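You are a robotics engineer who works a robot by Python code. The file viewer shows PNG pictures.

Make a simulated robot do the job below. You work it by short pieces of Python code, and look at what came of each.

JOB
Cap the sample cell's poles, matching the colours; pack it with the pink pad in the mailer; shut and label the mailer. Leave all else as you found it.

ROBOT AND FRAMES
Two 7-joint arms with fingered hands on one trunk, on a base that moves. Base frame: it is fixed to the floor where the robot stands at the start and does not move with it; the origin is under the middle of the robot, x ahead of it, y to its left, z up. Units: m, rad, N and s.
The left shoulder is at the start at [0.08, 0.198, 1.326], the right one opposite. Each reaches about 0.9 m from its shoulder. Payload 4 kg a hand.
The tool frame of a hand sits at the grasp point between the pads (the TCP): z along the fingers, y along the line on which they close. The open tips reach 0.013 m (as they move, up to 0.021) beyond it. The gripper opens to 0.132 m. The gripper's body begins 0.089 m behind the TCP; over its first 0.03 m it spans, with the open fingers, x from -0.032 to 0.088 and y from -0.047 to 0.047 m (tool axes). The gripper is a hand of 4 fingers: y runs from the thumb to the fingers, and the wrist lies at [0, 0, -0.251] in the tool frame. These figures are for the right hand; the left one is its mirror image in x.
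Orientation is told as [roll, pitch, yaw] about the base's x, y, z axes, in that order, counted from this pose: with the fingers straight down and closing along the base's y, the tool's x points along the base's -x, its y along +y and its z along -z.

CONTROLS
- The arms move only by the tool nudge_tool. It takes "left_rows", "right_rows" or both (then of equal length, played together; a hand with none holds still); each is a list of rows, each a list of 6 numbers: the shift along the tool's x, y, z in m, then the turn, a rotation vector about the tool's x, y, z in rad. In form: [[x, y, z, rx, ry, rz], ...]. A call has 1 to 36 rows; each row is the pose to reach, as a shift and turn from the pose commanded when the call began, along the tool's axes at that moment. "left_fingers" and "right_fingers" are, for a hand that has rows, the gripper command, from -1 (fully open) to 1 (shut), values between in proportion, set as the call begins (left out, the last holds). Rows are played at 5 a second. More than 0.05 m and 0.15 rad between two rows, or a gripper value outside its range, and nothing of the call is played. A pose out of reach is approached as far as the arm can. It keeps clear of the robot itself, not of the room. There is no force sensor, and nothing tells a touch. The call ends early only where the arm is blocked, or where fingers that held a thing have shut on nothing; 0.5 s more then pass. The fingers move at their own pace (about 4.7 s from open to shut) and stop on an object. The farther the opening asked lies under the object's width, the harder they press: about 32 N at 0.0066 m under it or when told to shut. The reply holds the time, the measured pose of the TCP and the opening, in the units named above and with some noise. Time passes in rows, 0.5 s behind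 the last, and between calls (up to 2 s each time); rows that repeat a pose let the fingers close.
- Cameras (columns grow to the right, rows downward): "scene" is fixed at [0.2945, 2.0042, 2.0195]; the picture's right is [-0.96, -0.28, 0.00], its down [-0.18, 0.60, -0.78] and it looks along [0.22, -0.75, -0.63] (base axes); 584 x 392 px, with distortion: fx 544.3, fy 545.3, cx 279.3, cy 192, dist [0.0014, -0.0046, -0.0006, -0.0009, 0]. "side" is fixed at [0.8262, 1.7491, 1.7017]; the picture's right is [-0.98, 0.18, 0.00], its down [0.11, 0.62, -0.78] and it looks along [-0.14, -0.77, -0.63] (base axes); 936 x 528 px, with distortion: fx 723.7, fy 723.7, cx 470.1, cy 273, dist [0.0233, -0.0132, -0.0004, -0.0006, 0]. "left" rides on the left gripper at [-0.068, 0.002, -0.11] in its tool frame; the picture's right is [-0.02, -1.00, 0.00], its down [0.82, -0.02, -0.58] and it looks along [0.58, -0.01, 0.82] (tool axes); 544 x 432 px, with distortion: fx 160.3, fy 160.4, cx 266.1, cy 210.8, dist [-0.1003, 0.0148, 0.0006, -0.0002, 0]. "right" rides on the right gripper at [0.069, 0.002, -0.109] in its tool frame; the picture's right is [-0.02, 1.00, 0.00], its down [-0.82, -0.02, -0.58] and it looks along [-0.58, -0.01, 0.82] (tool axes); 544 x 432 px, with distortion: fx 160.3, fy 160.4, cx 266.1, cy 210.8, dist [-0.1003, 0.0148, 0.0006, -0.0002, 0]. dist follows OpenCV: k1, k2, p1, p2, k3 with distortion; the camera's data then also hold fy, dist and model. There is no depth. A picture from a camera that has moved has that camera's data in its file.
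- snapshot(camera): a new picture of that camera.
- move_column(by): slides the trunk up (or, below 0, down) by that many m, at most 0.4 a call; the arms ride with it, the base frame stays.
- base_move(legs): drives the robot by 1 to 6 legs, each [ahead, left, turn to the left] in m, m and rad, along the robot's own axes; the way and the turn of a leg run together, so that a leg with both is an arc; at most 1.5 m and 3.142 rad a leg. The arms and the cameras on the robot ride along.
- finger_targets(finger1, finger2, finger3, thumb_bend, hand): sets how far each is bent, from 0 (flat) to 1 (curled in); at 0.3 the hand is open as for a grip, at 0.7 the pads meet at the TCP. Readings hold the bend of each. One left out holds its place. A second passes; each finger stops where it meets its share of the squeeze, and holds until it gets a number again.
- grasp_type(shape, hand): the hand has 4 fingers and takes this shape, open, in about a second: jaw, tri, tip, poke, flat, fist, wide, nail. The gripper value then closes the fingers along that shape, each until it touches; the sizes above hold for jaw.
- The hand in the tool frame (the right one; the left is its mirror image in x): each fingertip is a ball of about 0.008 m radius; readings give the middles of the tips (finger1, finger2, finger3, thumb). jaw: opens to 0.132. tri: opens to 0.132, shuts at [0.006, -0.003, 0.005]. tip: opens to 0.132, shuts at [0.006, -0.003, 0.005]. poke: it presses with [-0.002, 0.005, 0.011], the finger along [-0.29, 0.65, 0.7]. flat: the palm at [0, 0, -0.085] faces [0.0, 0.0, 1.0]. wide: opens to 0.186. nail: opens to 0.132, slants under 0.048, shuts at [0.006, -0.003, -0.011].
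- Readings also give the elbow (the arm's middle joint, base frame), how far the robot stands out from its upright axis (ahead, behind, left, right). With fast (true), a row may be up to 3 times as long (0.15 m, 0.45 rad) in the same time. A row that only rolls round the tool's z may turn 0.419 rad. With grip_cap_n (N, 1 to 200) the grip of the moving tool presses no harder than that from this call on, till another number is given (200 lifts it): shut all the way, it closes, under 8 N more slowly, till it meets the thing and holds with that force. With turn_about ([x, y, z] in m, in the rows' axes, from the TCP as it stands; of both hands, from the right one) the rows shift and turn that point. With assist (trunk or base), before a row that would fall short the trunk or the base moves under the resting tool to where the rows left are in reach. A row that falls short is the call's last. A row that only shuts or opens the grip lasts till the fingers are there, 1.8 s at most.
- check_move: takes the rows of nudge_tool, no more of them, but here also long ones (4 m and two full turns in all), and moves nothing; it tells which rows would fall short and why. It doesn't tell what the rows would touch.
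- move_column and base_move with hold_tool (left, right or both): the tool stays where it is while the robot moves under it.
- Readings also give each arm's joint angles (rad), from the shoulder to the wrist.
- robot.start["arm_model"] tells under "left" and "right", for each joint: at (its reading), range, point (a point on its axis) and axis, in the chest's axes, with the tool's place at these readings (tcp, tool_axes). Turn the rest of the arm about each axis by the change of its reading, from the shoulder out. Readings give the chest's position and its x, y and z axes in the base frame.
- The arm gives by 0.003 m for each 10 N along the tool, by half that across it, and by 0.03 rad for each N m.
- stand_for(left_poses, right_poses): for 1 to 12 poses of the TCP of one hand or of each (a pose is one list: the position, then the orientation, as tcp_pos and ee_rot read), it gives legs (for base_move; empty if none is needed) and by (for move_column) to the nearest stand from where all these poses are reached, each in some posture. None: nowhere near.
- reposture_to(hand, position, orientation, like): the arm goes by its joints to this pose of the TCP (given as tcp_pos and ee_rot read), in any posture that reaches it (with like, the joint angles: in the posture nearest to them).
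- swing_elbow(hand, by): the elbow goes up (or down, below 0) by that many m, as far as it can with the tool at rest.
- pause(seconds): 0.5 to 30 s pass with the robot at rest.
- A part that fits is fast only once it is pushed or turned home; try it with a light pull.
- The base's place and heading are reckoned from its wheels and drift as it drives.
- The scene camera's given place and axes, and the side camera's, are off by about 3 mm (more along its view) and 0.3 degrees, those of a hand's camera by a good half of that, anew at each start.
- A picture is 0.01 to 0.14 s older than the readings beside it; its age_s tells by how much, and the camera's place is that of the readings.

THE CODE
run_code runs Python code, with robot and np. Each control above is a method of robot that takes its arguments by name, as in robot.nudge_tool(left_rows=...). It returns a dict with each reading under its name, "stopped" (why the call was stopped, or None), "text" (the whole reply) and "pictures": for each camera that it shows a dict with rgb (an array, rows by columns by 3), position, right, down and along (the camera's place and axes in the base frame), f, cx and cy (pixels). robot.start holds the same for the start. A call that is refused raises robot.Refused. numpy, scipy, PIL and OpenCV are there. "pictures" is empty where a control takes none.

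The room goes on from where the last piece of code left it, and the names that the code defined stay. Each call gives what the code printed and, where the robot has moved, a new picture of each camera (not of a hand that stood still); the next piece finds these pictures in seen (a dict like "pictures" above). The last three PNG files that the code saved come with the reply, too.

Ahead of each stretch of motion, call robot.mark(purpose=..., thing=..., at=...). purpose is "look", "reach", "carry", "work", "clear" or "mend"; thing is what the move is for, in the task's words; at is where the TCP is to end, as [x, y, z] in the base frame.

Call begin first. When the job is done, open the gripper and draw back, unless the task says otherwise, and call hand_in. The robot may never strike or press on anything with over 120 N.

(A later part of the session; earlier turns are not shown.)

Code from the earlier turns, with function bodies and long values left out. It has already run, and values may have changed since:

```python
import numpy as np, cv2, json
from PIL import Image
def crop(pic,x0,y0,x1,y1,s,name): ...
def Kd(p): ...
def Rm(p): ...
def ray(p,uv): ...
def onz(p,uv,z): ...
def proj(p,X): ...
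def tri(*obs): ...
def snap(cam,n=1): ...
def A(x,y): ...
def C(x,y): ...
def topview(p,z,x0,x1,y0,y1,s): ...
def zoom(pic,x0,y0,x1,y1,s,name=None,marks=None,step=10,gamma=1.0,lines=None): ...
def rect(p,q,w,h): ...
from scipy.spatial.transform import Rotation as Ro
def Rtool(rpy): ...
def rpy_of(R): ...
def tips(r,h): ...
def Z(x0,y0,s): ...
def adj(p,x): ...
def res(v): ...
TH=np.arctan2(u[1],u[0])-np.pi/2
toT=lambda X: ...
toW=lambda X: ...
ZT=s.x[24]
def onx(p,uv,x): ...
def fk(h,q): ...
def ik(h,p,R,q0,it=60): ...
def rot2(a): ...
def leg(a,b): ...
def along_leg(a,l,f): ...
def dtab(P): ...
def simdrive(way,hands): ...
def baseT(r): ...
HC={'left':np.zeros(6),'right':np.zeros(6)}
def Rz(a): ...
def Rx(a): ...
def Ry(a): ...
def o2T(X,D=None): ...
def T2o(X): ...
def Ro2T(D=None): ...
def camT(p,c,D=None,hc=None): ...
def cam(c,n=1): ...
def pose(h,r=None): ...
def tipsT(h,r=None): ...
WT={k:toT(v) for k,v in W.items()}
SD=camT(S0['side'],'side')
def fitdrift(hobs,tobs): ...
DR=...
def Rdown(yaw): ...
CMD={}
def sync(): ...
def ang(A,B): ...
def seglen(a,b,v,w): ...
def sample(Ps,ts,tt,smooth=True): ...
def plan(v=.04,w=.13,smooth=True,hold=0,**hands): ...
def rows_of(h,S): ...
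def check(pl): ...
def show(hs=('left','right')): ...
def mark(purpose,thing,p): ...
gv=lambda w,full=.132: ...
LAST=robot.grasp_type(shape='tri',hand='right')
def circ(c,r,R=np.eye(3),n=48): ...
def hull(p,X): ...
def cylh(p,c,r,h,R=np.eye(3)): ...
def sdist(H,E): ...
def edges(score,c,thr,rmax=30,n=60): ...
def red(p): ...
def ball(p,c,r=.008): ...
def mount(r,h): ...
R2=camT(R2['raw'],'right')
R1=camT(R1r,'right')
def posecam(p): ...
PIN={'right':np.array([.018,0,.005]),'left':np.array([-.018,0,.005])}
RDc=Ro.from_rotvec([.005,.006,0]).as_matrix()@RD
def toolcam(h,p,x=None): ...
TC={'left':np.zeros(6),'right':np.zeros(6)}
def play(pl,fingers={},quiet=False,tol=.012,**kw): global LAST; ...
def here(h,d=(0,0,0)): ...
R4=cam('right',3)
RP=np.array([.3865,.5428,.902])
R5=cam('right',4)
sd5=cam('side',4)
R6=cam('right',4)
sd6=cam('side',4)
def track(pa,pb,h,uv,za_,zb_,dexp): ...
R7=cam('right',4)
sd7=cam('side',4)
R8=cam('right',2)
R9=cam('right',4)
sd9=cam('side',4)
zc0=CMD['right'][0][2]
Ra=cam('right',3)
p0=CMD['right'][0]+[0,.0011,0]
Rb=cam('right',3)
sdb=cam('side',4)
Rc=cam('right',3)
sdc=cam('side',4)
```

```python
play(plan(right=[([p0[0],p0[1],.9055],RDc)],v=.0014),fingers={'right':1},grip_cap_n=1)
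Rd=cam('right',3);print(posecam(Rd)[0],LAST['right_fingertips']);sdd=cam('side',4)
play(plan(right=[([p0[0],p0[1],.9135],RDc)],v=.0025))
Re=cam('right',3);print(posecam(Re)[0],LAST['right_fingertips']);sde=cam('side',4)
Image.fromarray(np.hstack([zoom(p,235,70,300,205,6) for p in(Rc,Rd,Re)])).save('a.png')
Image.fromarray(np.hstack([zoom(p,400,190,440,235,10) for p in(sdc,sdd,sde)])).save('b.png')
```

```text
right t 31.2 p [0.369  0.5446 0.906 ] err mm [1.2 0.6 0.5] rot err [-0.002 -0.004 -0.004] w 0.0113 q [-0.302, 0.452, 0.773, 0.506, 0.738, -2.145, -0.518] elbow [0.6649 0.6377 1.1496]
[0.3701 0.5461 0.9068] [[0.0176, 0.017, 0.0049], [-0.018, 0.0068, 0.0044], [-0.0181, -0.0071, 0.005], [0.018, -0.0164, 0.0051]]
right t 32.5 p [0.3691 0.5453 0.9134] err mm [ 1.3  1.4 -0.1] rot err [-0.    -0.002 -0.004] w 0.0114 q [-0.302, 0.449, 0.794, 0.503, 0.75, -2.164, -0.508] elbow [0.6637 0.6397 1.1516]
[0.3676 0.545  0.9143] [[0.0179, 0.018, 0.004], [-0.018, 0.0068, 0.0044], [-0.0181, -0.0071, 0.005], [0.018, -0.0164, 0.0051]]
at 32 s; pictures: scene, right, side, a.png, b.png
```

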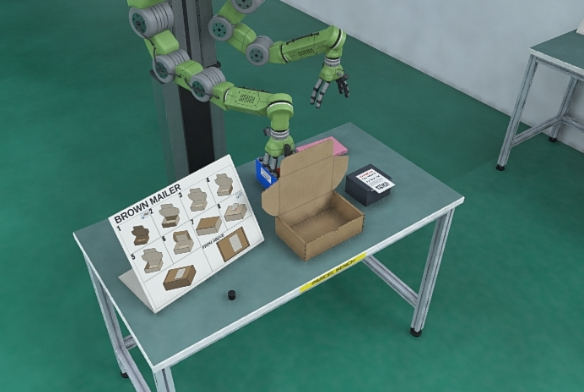

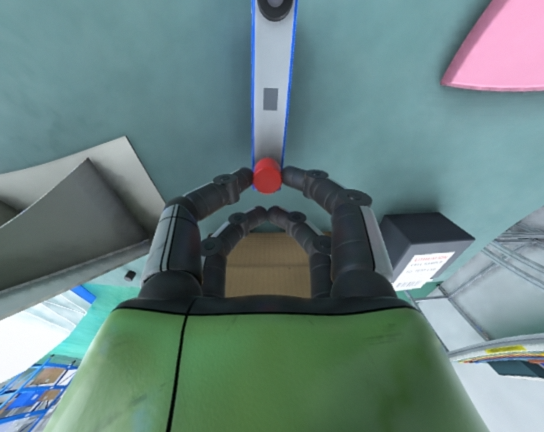

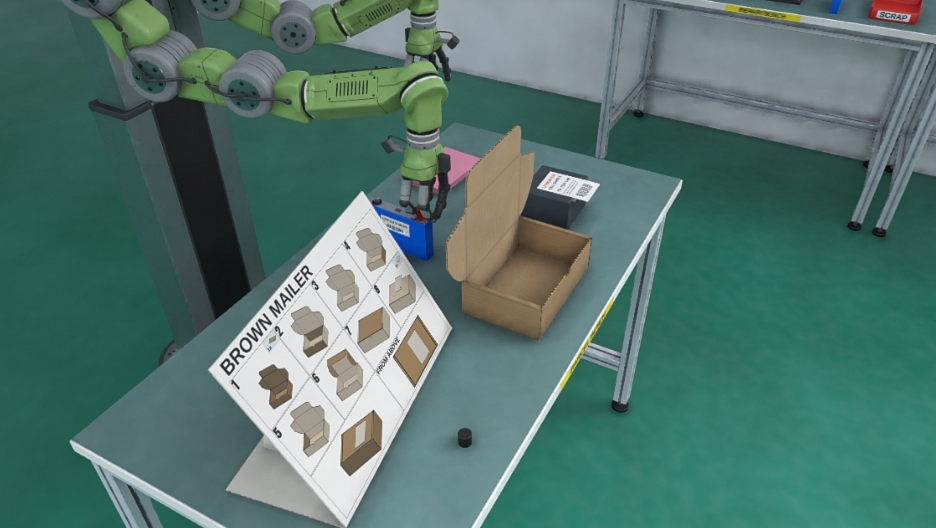

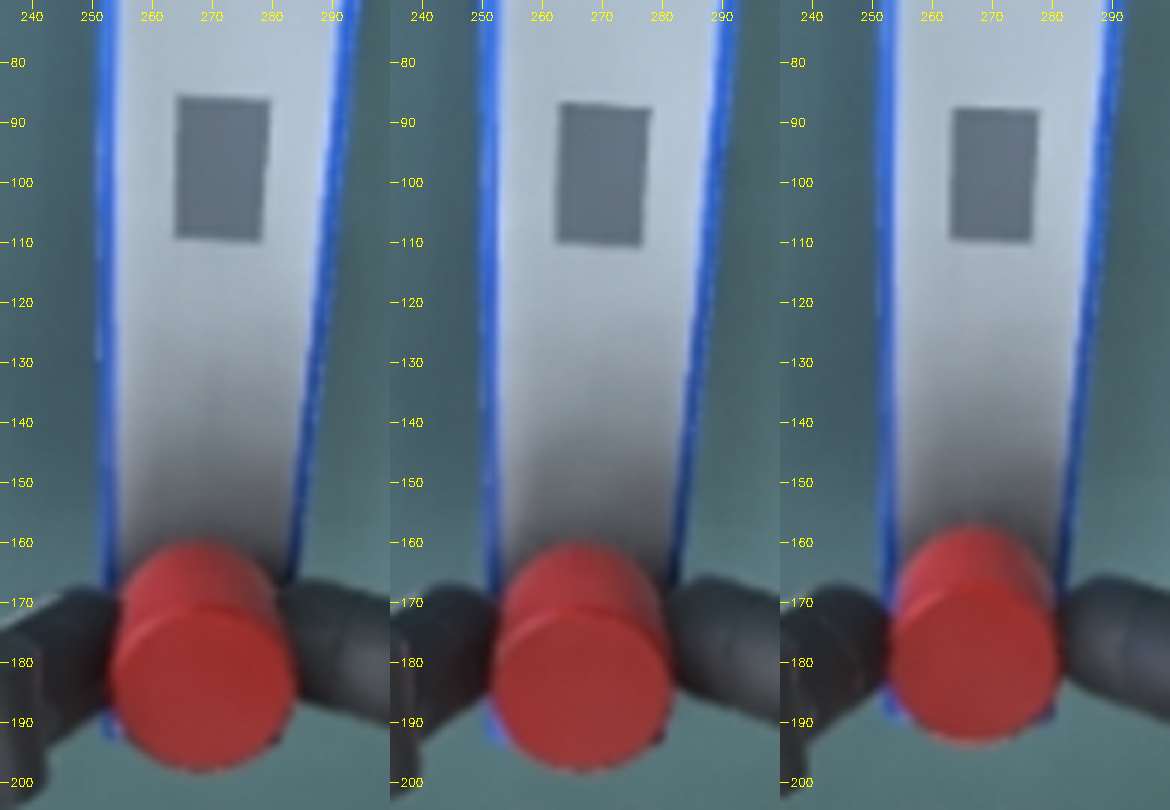

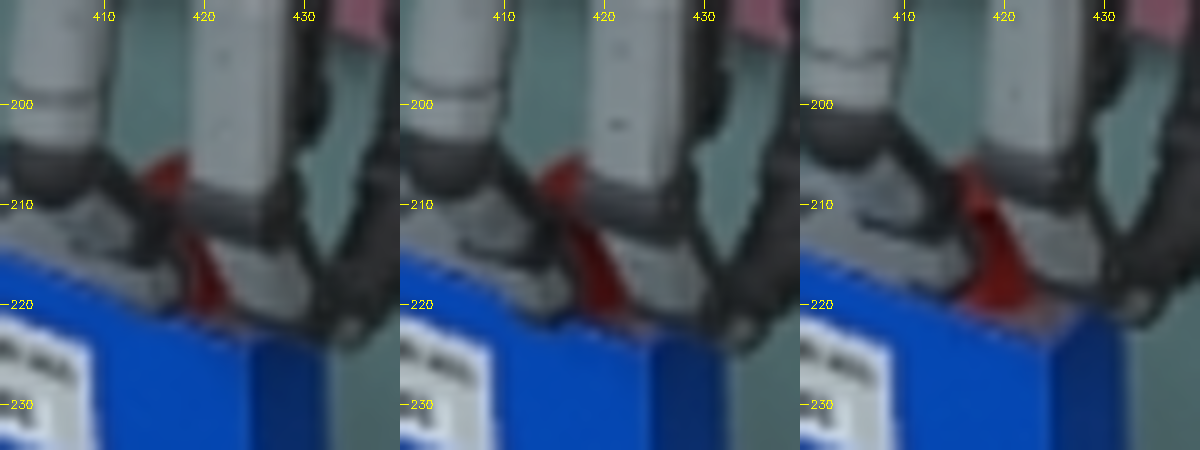

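```python
def baseT(r=None):
    r=r or LAST;x,y,h=r['robot x, y, heading'];return np.r_[o2T([x,y,0])[:2],h-TH+DR[2]]
def rel(p,b=None):
    b=baseT() if b is None else b;return np.r_[b[:2]+rot2(b[2])@np.array(p[:2]),p[2]]
b=baseT();print(b)
pl=plan(right=[here('right',[0,0,.03]),([.50,.58,.97],RDc),(rel([.27,-.30,.95]),Rdown(b[2]))],
        left=[here('left'),(rel([.31,.41,.94]),Rdown(b[2]-.4)),(rel([.21,.46,.92]),Rdown(b[2]-np.pi/2))],v=[.012,.035,.04])
check(pl)
way=[list(b),[.85,-.33,np.radians(125)],[-.25,-.30,np.radians(50)],[-.36,.40,0],[-.12,.46,0]]
simdrive(way,[np.array([.21,.46]),np.array([.27,-.30])])
```

```text
[0.9783 0.5137 3.1483]
check 16 left hand would fall short: row 8, 9, 10, 11, 12, 13, 14, 15, 16 (row 8: the arm would meet the robot's body; short by 0.011 m and 0.122 rad; another posture of the arm reaches the last pose; with assist the robot looks for a place from which the rows are in reach)
right hand would fall short: row 14, 15, 16 (row 14: the arm would meet the robot's body; short by 0.017 m and 0.0 rad; the last pose is in reach with the trunk moved by 0.1 m; with assist the robot looks for a place from which the rows are in reach)
left fingertips at the last pose, as now bent (base frame): [[0.673, 0.004, 0.915], [0.65, -0.024, 0.915], [0.764, -0.118, 0.915], [0.787, -0.09, 0.915]]
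right fingertips at the last pose, as now bent (base frame): [[1.16, 0.54, 0.945], [1.139, 0.572, 0.945], [1.148, 0.583, 0.945], [1.182, 0.567, 0.945]]
leg [-0.284  0.841 -0.967]
   [0.9783 0.5137 3.1483] 0.126 [array([0.77, 0.05]), array([0.71, 0.81])]
   [1.0151 0.3706 2.9872] 0.132 [array([ 0.74, -0.05]), array([0.79, 0.71])]
   [1.0285 0.2234 2.8261] 0.119 [array([ 0.69, -0.15]), array([0.86, 0.59])]
   [1.0181 0.076  2.665 ] 0.092 [array([ 0.62, -0.24]), array([0.92, 0.47])]
   [ 0.9842 -0.0678  2.5039] 0.107 [array([ 0.54, -0.31]), array([0.95, 0.33])]
   [ 0.9277 -0.2043  2.3428] 0.135 [array([ 0.45, -0.37]), array([0.95, 0.2 ])]
   [ 0.85   -0.33    2.1817] 0.174 [array([ 0.35, -0.42]), array([0.94, 0.06])]
leg [-0.019  1.183 -1.309]
   [ 0.85   -0.33    2.1817] 0.174 [array([ 0.35, -0.42]), array([0.94, 0.06])]
   [ 0.679  -0.4275  1.9635] 0.185 [array([ 0.17, -0.41]), array([ 0.85, -0.06])]
   [ 0.491  -0.4856  1.7453] 0.222 [array([ 0.  , -0.36]), array([ 0.74, -0.17])]
   [ 0.2949 -0.5017  1.5272] 0.257 [array([-0.16, -0.27]), array([ 0.61, -0.25])]
   [ 0.0999 -0.475   1.309 ] 0.198 [array([-0.29, -0.15]), array([ 0.46, -0.29])]
   [-0.0846 -0.4066  1.0908] 0.165 [array([-0.4 , -0.01]), array([ 0.31, -0.31])]
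   [-0.25   -0.3     0.8727] 0.16 [array([-0.47,  0.16]), array([ 0.15, -0.29])]
leg [ 0.203  0.703 -0.873]
   [-0.25   -0.3     0.8727] 0.16 [array([-0.47,  0.16]), array([ 0.15, -0.29])]
   [-0.3105 -0.1942  0.7272] 0.128 [array([-0.46,  0.29]), array([ 0.09, -0.24])]
   [-0.355  -0.0808  0.5818] 0.106 [array([-0.43,  0.42]), array([ 0.04, -0.18])]
   [-0.3826  0.0378  0.4363] 0.096 [array([-0.39,  0.54]), array([-0.01, -0.12])]
   [-0.3927  0.1592  0.2909] 0.103 [array([-0.32,  0.66]), array([-0.05, -0.05])]
   [-0.3851  0.2808  0.1454] 0.12 [array([-0.24,  0.77]), array([-0.07,  0.02])]
   [-0.36  0.4   0.  ] 0.125 [array([-0.15,  0.86]), array([-0.09,  0.1 ])]
leg [0.24 0.06 0.  ]
   [-0.36  0.4   0.  ] 0.125 [array([-0.15,  0.86]), array([-0.09,  0.1 ])]
   [-0.32  0.41  0.  ] 0.085 [array([-0.11,  0.87]), array([-0.05,  0.11])]
   [-0.28  0.42  0.  ] 0.045 [array([-0.07,  0.88]), array([-0.01,  0.12])]
   [-0.24  0.43  0.  ] 0.005 [array([-0.03,  0.89]), array([0.03, 0.13])]
   [-0.2   0.44  0.  ] 0.0 [array([0.01, 0.9 ]), array([0.07, 0.14])]
   [-0.16  0.45  0.  ] 0.0 [array([0.05, 0.91]), array([0.11, 0.15])]
   [-0.12  0.46  0.  ] 0.0 [array([0.09, 0.92]), array([0.15, 0.16])]
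at 32 s; pictures: scene, side
```

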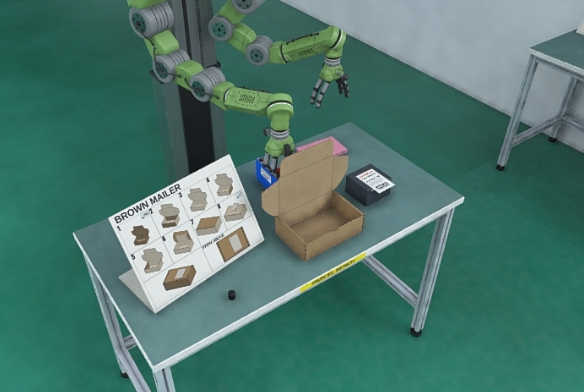

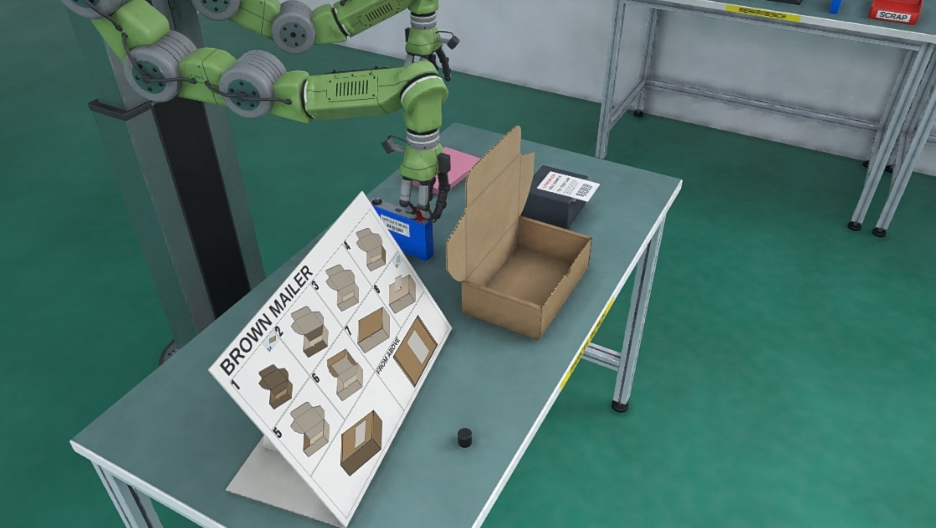

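```python
for p,uv in [(R1,(77,281)),(R1,(30,273)),(R1,(3,277)),(R2,(108,312)),(R2,(55,281)),(R2,(3,283)),(R5,(97,295)),(R5,(60,265))]: print(uv,onz(p,uv,0))
b=baseT()
pl=plan(right=[here('right',[0,0,.025]),([.47,.60,.965],RDc),(rel([.37,-.20,.94]),Rdown(b[2]))],v=[.01,.035,.04])
check(pl)
way=[list(b),[.98,1.36,np.radians(215)],[.27,1.54,np.radians(270)]]
simdrive(way,[np.array([.45,.40]),np.array([.42,-.20])])
way=[list(b),[.92,1.48,np.radians(220)],[.30,1.66,np.radians(268)],[.28,1.53,np.radians(270)]]
simdrive(way,[np.array([.45,.40]),np.array([.42,-.20])])
```

```text
(77, 281) [-1.2773  3.3997  0.    ]
(30, 273) [-1.0887  4.0221  0.    ]
(3, 277) [-1.1753  4.5002  0.    ]
(108, 312) [-2.1351  3.5983  0.    ]
(55, 281) [-1.195   3.7662  0.    ]
(3, 283) [-1.2151  4.5123  0.    ]
(97, 295) [-1.9658  3.4254  0.    ]
(60, 265) [-1.1517  3.3899  0.    ]
check 11 every row is in reach
right fingertips at the last pose, as now bent (base frame): [[1.019, 0.527, 0.935], [0.999, 0.559, 0.935], [1.008, 0.569, 0.935], [1.041, 0.553, 0.935]]
leg [-0.263 -0.818  0.604]
   [0.9783 0.5137 3.1483] 0.126 [array([0.53, 0.11]), array([0.56, 0.71])]
   [1.0142 0.6522 3.249 ] 0.14 [array([0.61, 0.21]), array([0.58, 0.81])]
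   [1.0361 0.7937 3.3497] 0.144 [array([0.68, 0.31]), array([0.58, 0.9 ])]
   [1.0436 0.9367 3.4504] 0.135 [array([0.74, 0.42]), array([0.58, 1.  ])]
   [1.0366 1.0797 3.5511] 0.115 [array([0.78, 0.53]), array([0.57, 1.1 ])]
   [1.0154 1.2213 3.6518] 0.128 [array([0.82, 0.65]), array([0.55, 1.19])]
   [0.98   1.36   3.7525] 0.161 [array([0.84, 0.77]), array([0.52, 1.28])]
leg [ 0.175 -0.741  0.96 ]
   [0.98   1.36   3.7525] 0.161 [array([0.84, 0.77]), array([0.52, 1.28])]
   [0.879  1.4365 3.9124] 0.124 [array([0.83, 0.84]), array([0.44, 1.29])]
   [0.767  1.496  4.0724] 0.097 [array([0.82, 0.9 ]), array([0.36, 1.28])]
   [0.647  1.5369 4.2324] 0.081 [array([0.79, 0.95]), array([0.28, 1.26])]
   [0.5221 1.5581 4.3924] 0.078 [array([0.76, 1.01]), array([0.2 , 1.22])]
   [0.3953 1.5592 4.5524] 0.094 [array([0.72, 1.05]), array([0.13, 1.18])]
   [0.27   1.54   4.7124] 0.108 [array([0.67, 1.09]), array([0.07, 1.12])]
leg [-0.284 -0.946  0.691]
   [0.9783 0.5137 3.1483] 0.126 [array([0.53, 0.11]), array([0.56, 0.71])]
   [1.0155 0.6739 3.2635] 0.139 [array([0.62, 0.22]), array([0.57, 0.82])]
   [1.0339 0.8374 3.3788] 0.137 [array([0.69, 0.34]), array([0.58, 0.93])]
   [1.0335 1.0019 3.494 ] 0.119 [array([0.75, 0.47]), array([0.57, 1.04])]
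   [1.0142 1.1653 3.6092] 0.106 [array([0.79, 0.61]), array([0.55, 1.15])]
   [0.9762 1.3254 3.7245] 0.139 [array([0.82, 0.74]), array([0.52, 1.26])]
   [0.92   1.48   3.8397] 0.181 [array([0.83, 0.88]), array([0.47, 1.36])]
leg [ 0.113 -0.655  0.838]
   [0.92   1.48   3.8397] 0.181 [array([0.83, 0.88]), array([0.47, 1.36])]
   [0.8306 1.5454 3.9794] 0.171 [array([0.83, 0.94]), array([0.4 , 1.37])]
   [0.733  1.5977 4.119 ] 0.163 [array([0.81, 1.  ]), array([0.33, 1.36])]
   [0.6291 1.6359 4.2586] 0.166 [array([0.79, 1.06]), array([0.27, 1.35])]
   [0.5209 1.6593 4.3982] 0.175 [array([0.76, 1.11]), array([0.2 , 1.32])]
   [0.4105 1.6674 4.5379] 0.2 [array([0.73, 1.15]), array([0.14, 1.29])]
   [0.3    1.66   4.6775] 0.22 [array([0.68, 1.2 ]), array([0.09, 1.25])]
leg [ 0.13  -0.018  0.035]
   [0.3    1.66   4.6775] 0.22 [array([0.68, 1.2 ]), array([0.09, 1.25])]
   [0.2964 1.6384 4.6833] 0.2 [array([0.68, 1.18]), array([0.08, 1.22])]
   [0.2928 1.6167 4.6891] 0.18 [array([0.68, 1.16]), array([0.08, 1.2 ])]
   [0.2894 1.5951 4.6949] 0.159 [array([0.68, 1.14]), array([0.08, 1.18])]
   [0.2862 1.5734 4.7008] 0.139 [array([0.68, 1.12]), array([0.08, 1.16])]
   [0.283  1.5517 4.7066] 0.118 [array([0.68, 1.1 ]), array([0.08, 1.13])]
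   [0.28   1.53   4.7124] 0.098 [array([0.68, 1.08]), array([0.08, 1.11])]
at 32 s; pictures: scene, side
```

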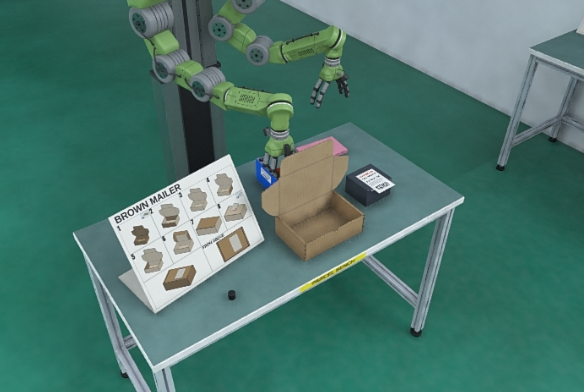

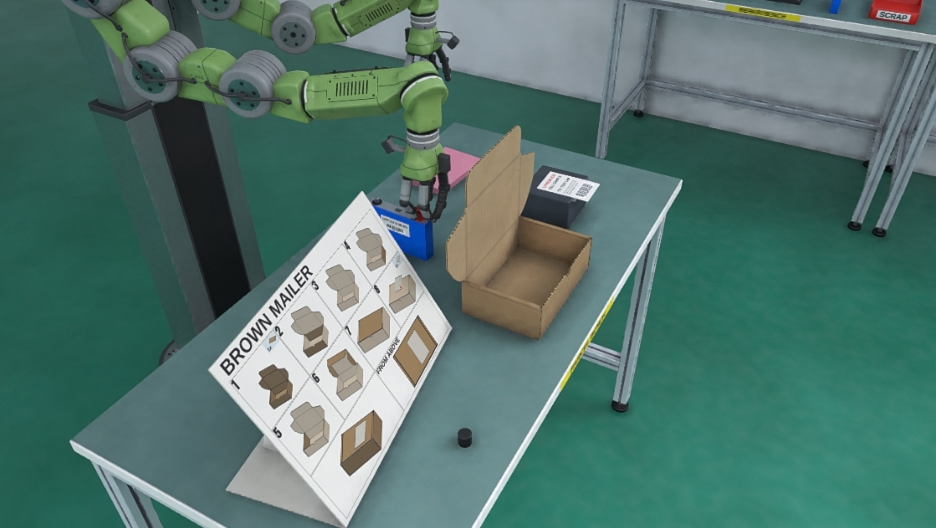

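```python
mark('clear','red pole cap',pl['right'][-1][0])
play(pl,fingers={'right':gv(.040)})
Rf=cam('right',3);sdf=cam('side',4)
Image.fromarray(np.hstack([zoom(sdf,365,185,445,265,8),zoom(SD,365,185,445,265,8)])).save('a.png')
mark('reach','black pole cap',[.0817,.895,.816])
way=[list(baseT()),[.98,1.41,np.radians(215)],[.26,1.52,np.radians(270)]]
r=LAST=robot.base_move(legs=[leg(np.array(a),b_) for a,b_ in zip(way[:-1],way[1:])])
print(r['stopped'],baseT(),r['text'][-200:]);sync();show()
```

```text
right t 35.2 p [0.6091 0.7115 0.9416] err mm [2.1 0.3 1.6] rot err [-0.002  0.004 -0.002] w 0.0392 q [0.012, -0.955, 1.583, 1.337, 1.042, -2.571, -0.543] elbow [0.9074 0.7114 1.1062]
None [ 0.2606  1.5449 -1.5977]  -2.296]
stands out: [0.444, 0.275, 0.482, 0.275]
chest position: [1.2839, 1.409, 1.3204]
chest axes: [[-0.6622, -0.7493, -0.0006], [0.7493, -0.6622, -0.0015], [0.0007, -0.0014, 1.0]]
cut short: leg 2
left t 44.5 p [0.6498 1.1822 0.9429] err mm [0. 0. 0.] rot err [0. 0. 0.] w 0.1318 q [0.639, -0.695, 1.529, 1.152, 1.087, -2.628, 2.019] elbow [0.4802 1.4227 1.103 ]
right t 44.5 p [0.0522 1.1794 0.94  ] err mm [0. 0. 0.] rot err [0. 0. 0.] w 0.0392 q [0.01, -0.955, 1.588, 1.332, 1.044, -2.576, -0.539] elbow [0.0643 1.4757 1.1081]
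at 44 s; pictures: scene, right, left, side, a.png
```

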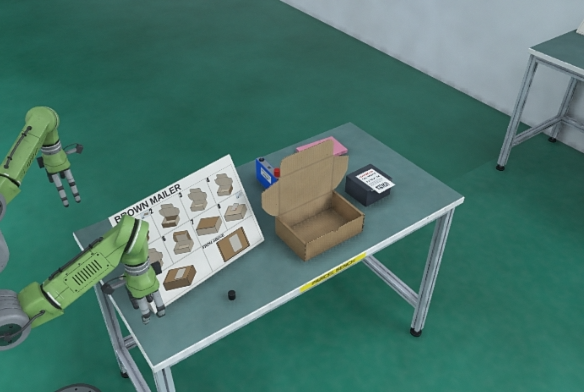

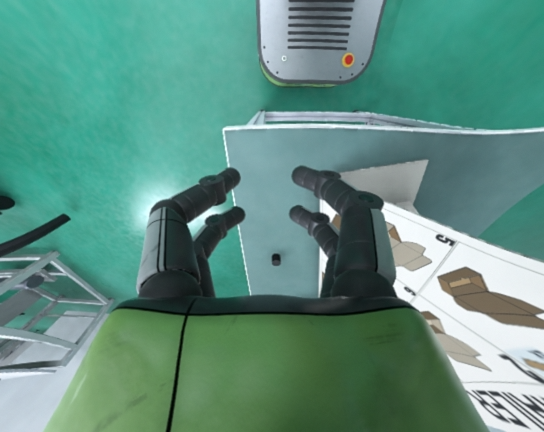

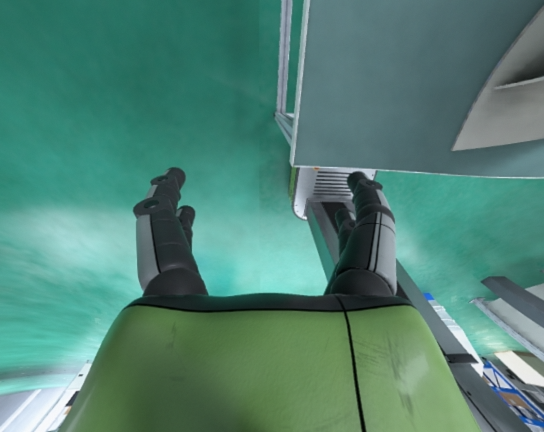

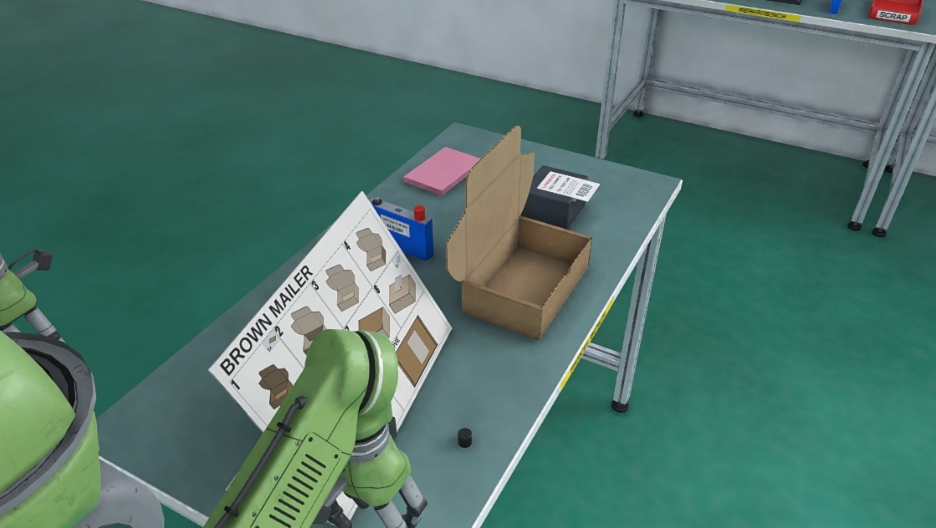

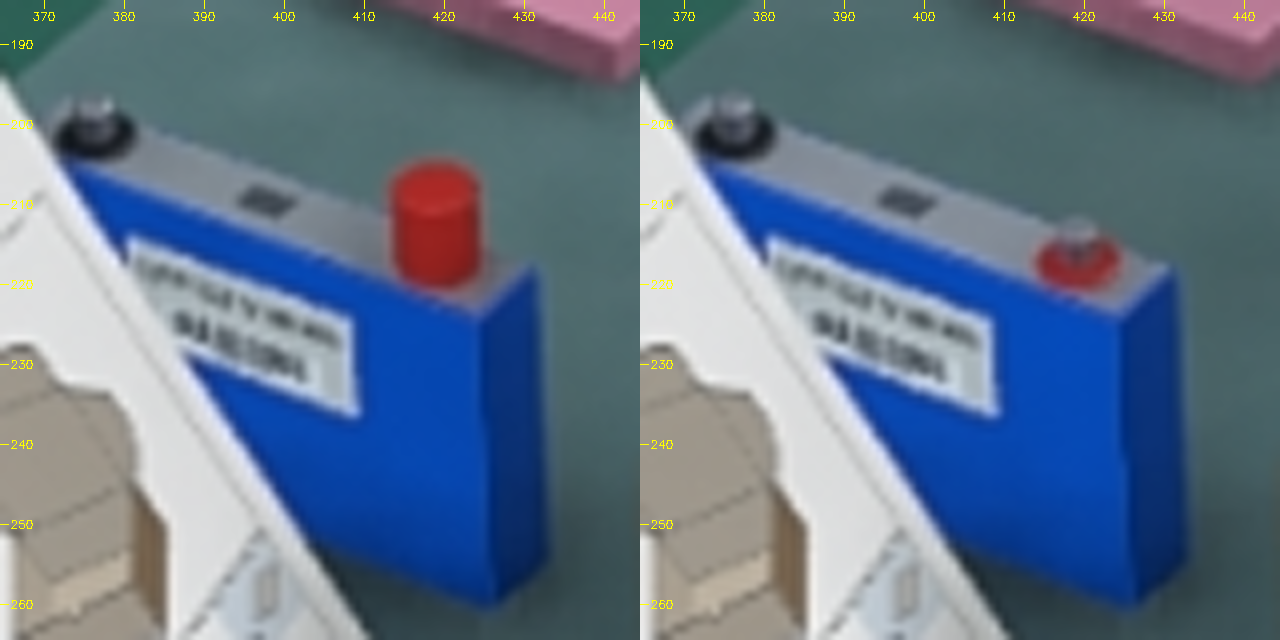

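```python
HC['right']=TC['right'].copy();HC['right'][3:]=[.0007,.0011,.0003]
Rr,Lr=snap('right',2),snap('left',2)
DR=fitdrift([(Rr,'right',[0,1.196,ZT],(222.5,128.5)),(Rr,'right',[.0817,.9126,.81],(275.7,259.3)),(Lr,'left',WT['tab_BL'],(293.5,167))],[])
sync();print(baseT());show(['right'])
BC=np.array([.0817,.9126,ZT]);RB=Rdown(-np.pi/2)
tg=BC-RB@PIN['right']
check(plan(right=[(tg+[0,.04,.085],RB),(tg+[0,0,.045],RB),(tg+[0,0,.010],RB)]))
```

```text
drift [ 0.0077 -0.0234  0.0462] [-0.4 -0.1  0.5  0.  -0.1 -0.2]
[ 0.2631  1.5284 -1.5758]
right t 44.5 p [0.0628 1.1584 0.94  ] err mm [0. 0. 0.] rot err [0. 0. 0.] w 0.0392 q [0.01, -0.955, 1.588, 1.332, 1.044, -2.576, -0.539] elbow [0.0684 1.455  1.1081]
check 9 every row is in reach
right fingertips at the last pose, as now bent (base frame): [[0.762, 1.052, 0.81], [0.739, 1.025, 0.81], [0.697, 1.062, 0.81], [0.72, 1.089, 0.81]]
at 44 s; pictures: scene, side
```

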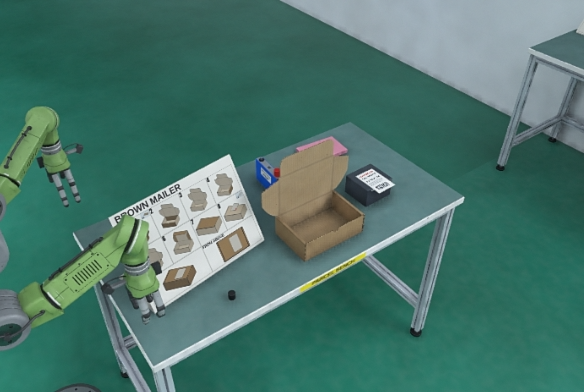

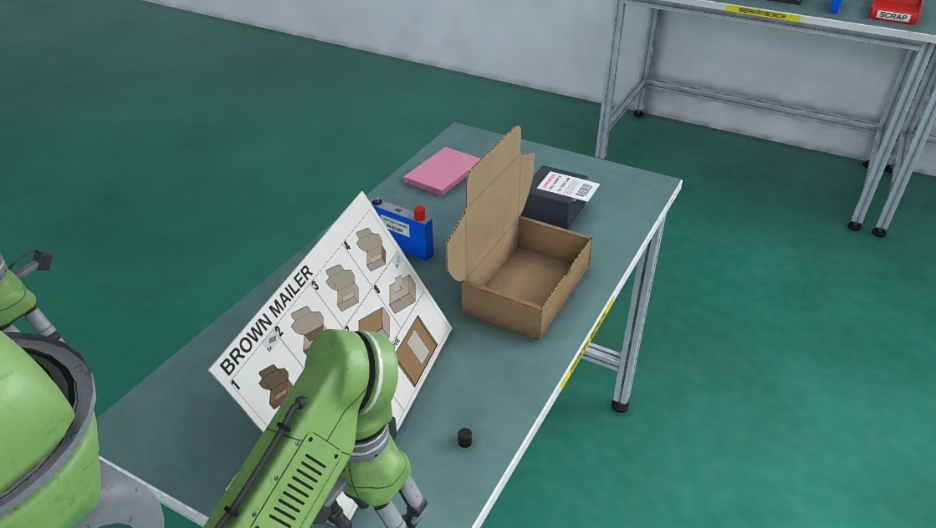

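```python
play(plan(right=[(tg+[0,.05,.085],RB),(tg+[0,0,.040],RB)],v=[.04,.02]))
Rg=cam('right',4);print(posecam(Rg)[0],Ro.from_matrix(posecam(Rg)[1]@RB.T).as_rotvec())
zoom(Rg,215,135,325,225,9,'a.png',lines=[cylh(Rg,BC,.0107,.021)]);
```

```text
right t 47.0 p [0.0793 0.8942 0.8455] err mm [-2.4 -0.4  1.3] rot err [ 0.002  0.001 -0.001] w 0.0392 q [-0.03, 0.478, 0.616, 0.511, 0.641, -1.96, -0.901] elbow [0.0716 1.2039 1.1197]
[0.0793 0.8937 0.8446] [ 0.0023 -0.0014 -0.0043]
at 47 s; pictures: scene, right, side, a.png
```

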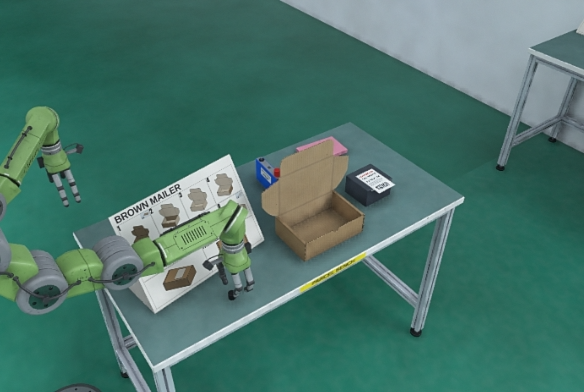

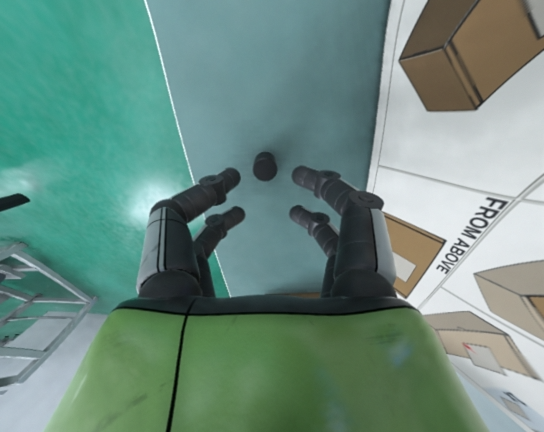

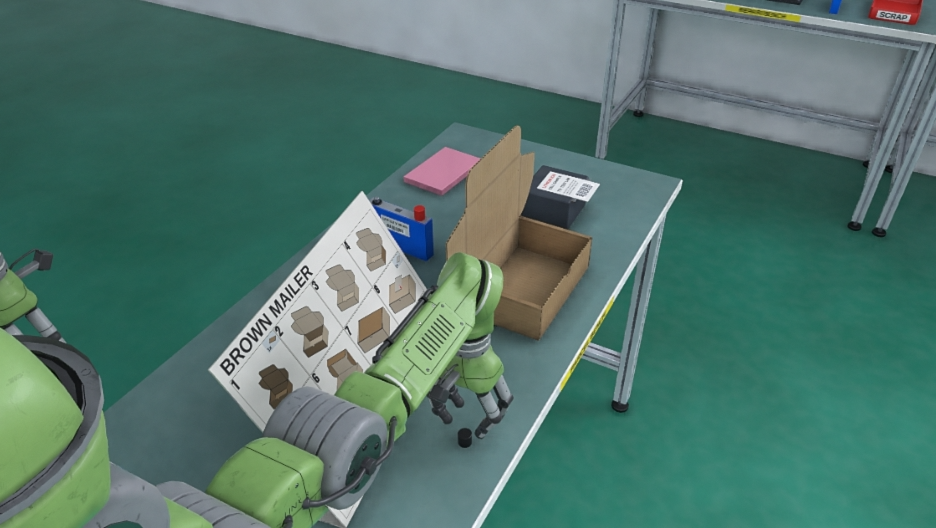

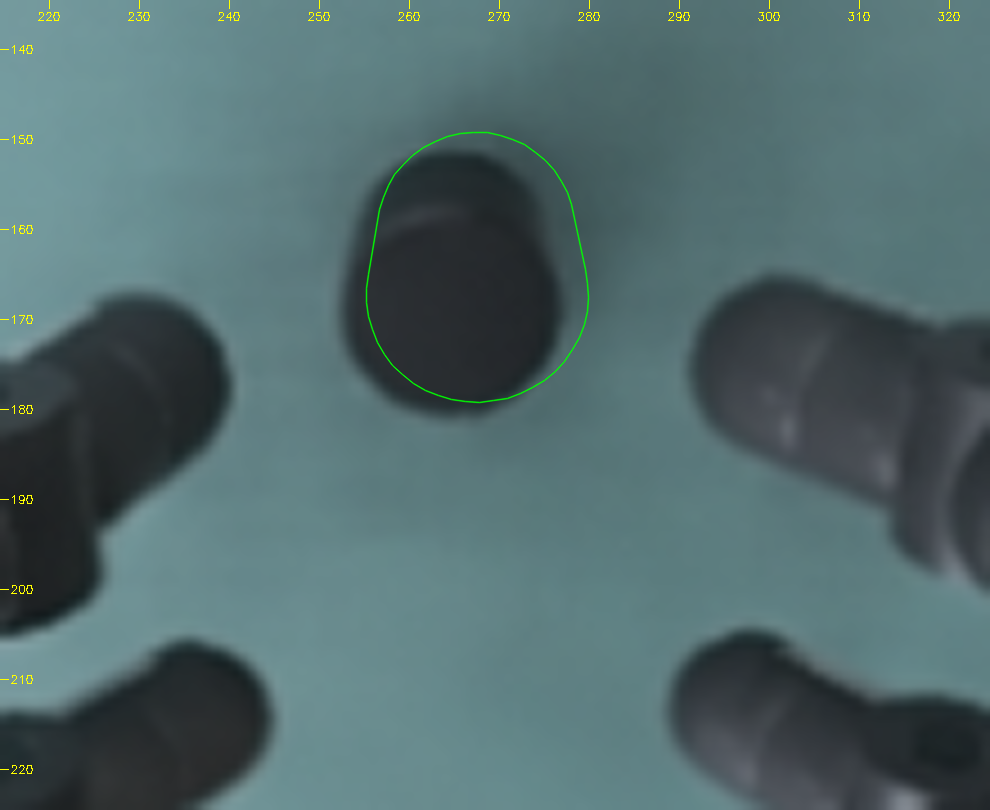

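```python
c=onz(toolcam('right',Rg),(264.7,169.3),.8448-.820);print(c)
d=RB@np.array([c[0]-.018,c[1]-.0003,0])
play(plan(right=[here('right',d+[0,0,-.010]),here('right',d+[0,0,-.028])],v=.007))
play(plan(right=[here('right')],hold=0),fingers={'right':1},grip_cap_n=20)
print(LAST['right_fingertips'])
Rh=cam('right',4);print(posecam(Rh)[0])
Image.fromarray(np.hstack([zoom(p,230,145,300,215,8,gamma=.6) for p in(R4,Rh)])).save('a.png')
```

```text
[ 0.0162 -0.0008  0.0248]
right t 48.3 p [0.0778 0.8921 0.8159] err mm [-2.8 -0.7 -0.3] rot err [ 0.     0.001 -0.001] w 0.0392 q [-0.028, 0.532, 0.51, 0.487, 0.585, -1.85, -0.958] elbow [0.072  1.1964 1.1203]
right t 50.5 p [0.0777 0.8922 0.816 ] err mm [-2.9 -0.6 -0.2] rot err [ 0.     0.003 -0.001] w 0.0118 q [-0.028, 0.531, 0.511, 0.489, 0.585, -1.85, -0.958] elbow [0.0723 1.1981 1.1184]
[[0.0177, 0.0162, 0.0043], [-0.0182, 0.0053, 0.0041], [-0.0181, -0.0046, 0.0042], [0.0185, -0.0153, 0.0039]]
[0.0784 0.8911 0.8167]
at 51 s; pictures: scene, right, side, a.png
```

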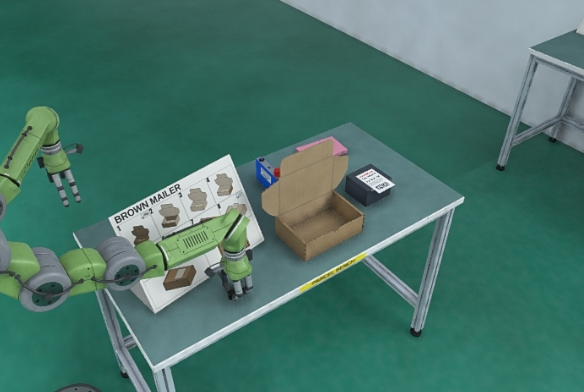

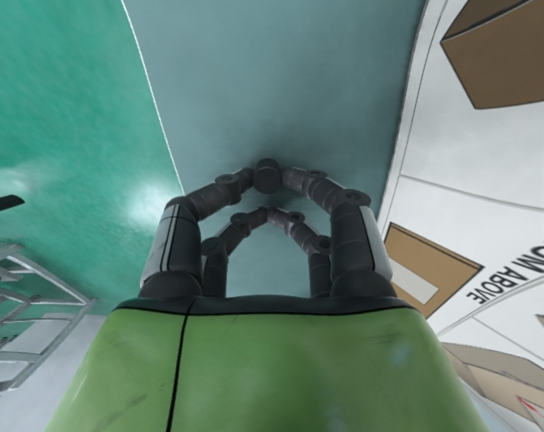

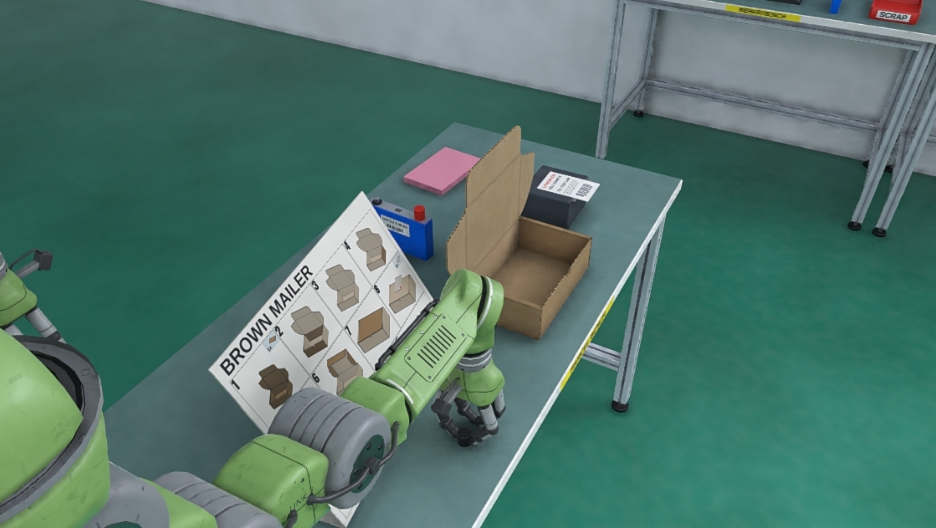

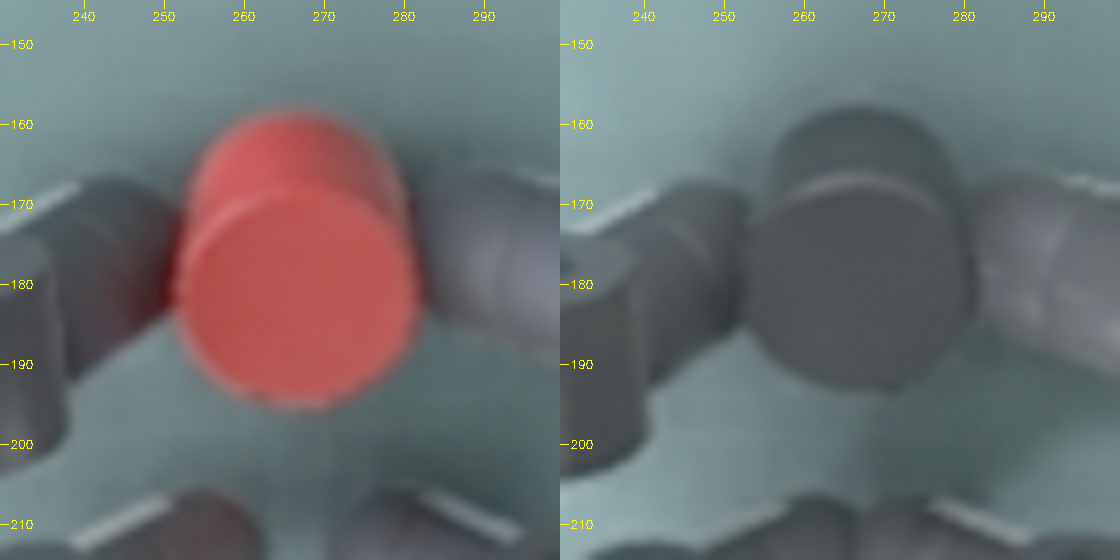

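```python
BP=np.array([.4932,.5358,.902])
mark('carry','black pole cap',[BP[0]-.018,BP[1],.909])
b=baseT()
play(plan(right=[here('right',[0,.004,.03]),(rel([.38,-.195,.95]),Rdown(b[2]))],v=[.015,.04]))
b=baseT();b[2]%=2*np.pi
way=[list(b),[.99,1.40,np.radians(215)],[.965,.50,np.radians(180)]]
r=LAST=robot.base_move(legs=[leg(np.array(a),b_) for a,b_ in zip(way[:-1],way[1:])])
print(r['stopped'],baseT(),r['text'][-60:]);sync();show();print(LAST['right_fingertips'])
Rr,Lr=snap('right',3),snap('left',3)
zoom(Rr,260,150,420,300,7,'a.png');zoom(Lr,150,0,520,200,3,'b.png',step=20)
sd1=cam('side',3);T1=np.vstack([tips(LAST,'left'),tips(LAST,'right')])
zoom(sd1,270,50,490,260,5,'c.png',marks=proj(sd1,o2T(T1)));
```

```text
right t 54.1 p [0.0652 1.1509 0.9499] err mm [-1.   1.4 -0.1] rot err [0.    0.003 0.004] w 0.011 q [-0.002, -0.892, 1.562, 1.339, 1.138, -2.69, -0.431] elbow [0.0655 1.4431 1.1059]
None [0.9751 0.5127 3.1372] 7, -0.7498, 0.0007], [-0.0002, 0.001, 1.0]]
cut short: leg 1
left t 63.6 p [0.622  0.117  0.9426] err mm [0. 0. 0.] rot err [0. 0. 0.] w 0.1318 q [0.639, -0.705, 1.552, 1.134, 1.077, -2.616, 2.009] elbow [0.86   0.2928 1.1082]
right t 63.6 p [0.5985 0.712  0.9499] err mm [0. 0. 0.] rot err [0. 0. 0.] w 0.0106 q [-0.002, -0.89, 1.564, 1.335, 1.14, -2.69, -0.431] elbow [0.8928 0.7118 1.1041]
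[[0.0176, 0.0184, 0.0043], [-0.0182, 0.0053, 0.0041], [-0.0176, -0.0053, 0.0036], [0.0184, -0.014, 0.0042]]
at 64 s; pictures: scene, right, left, side, a.png, b.png, c.png
```

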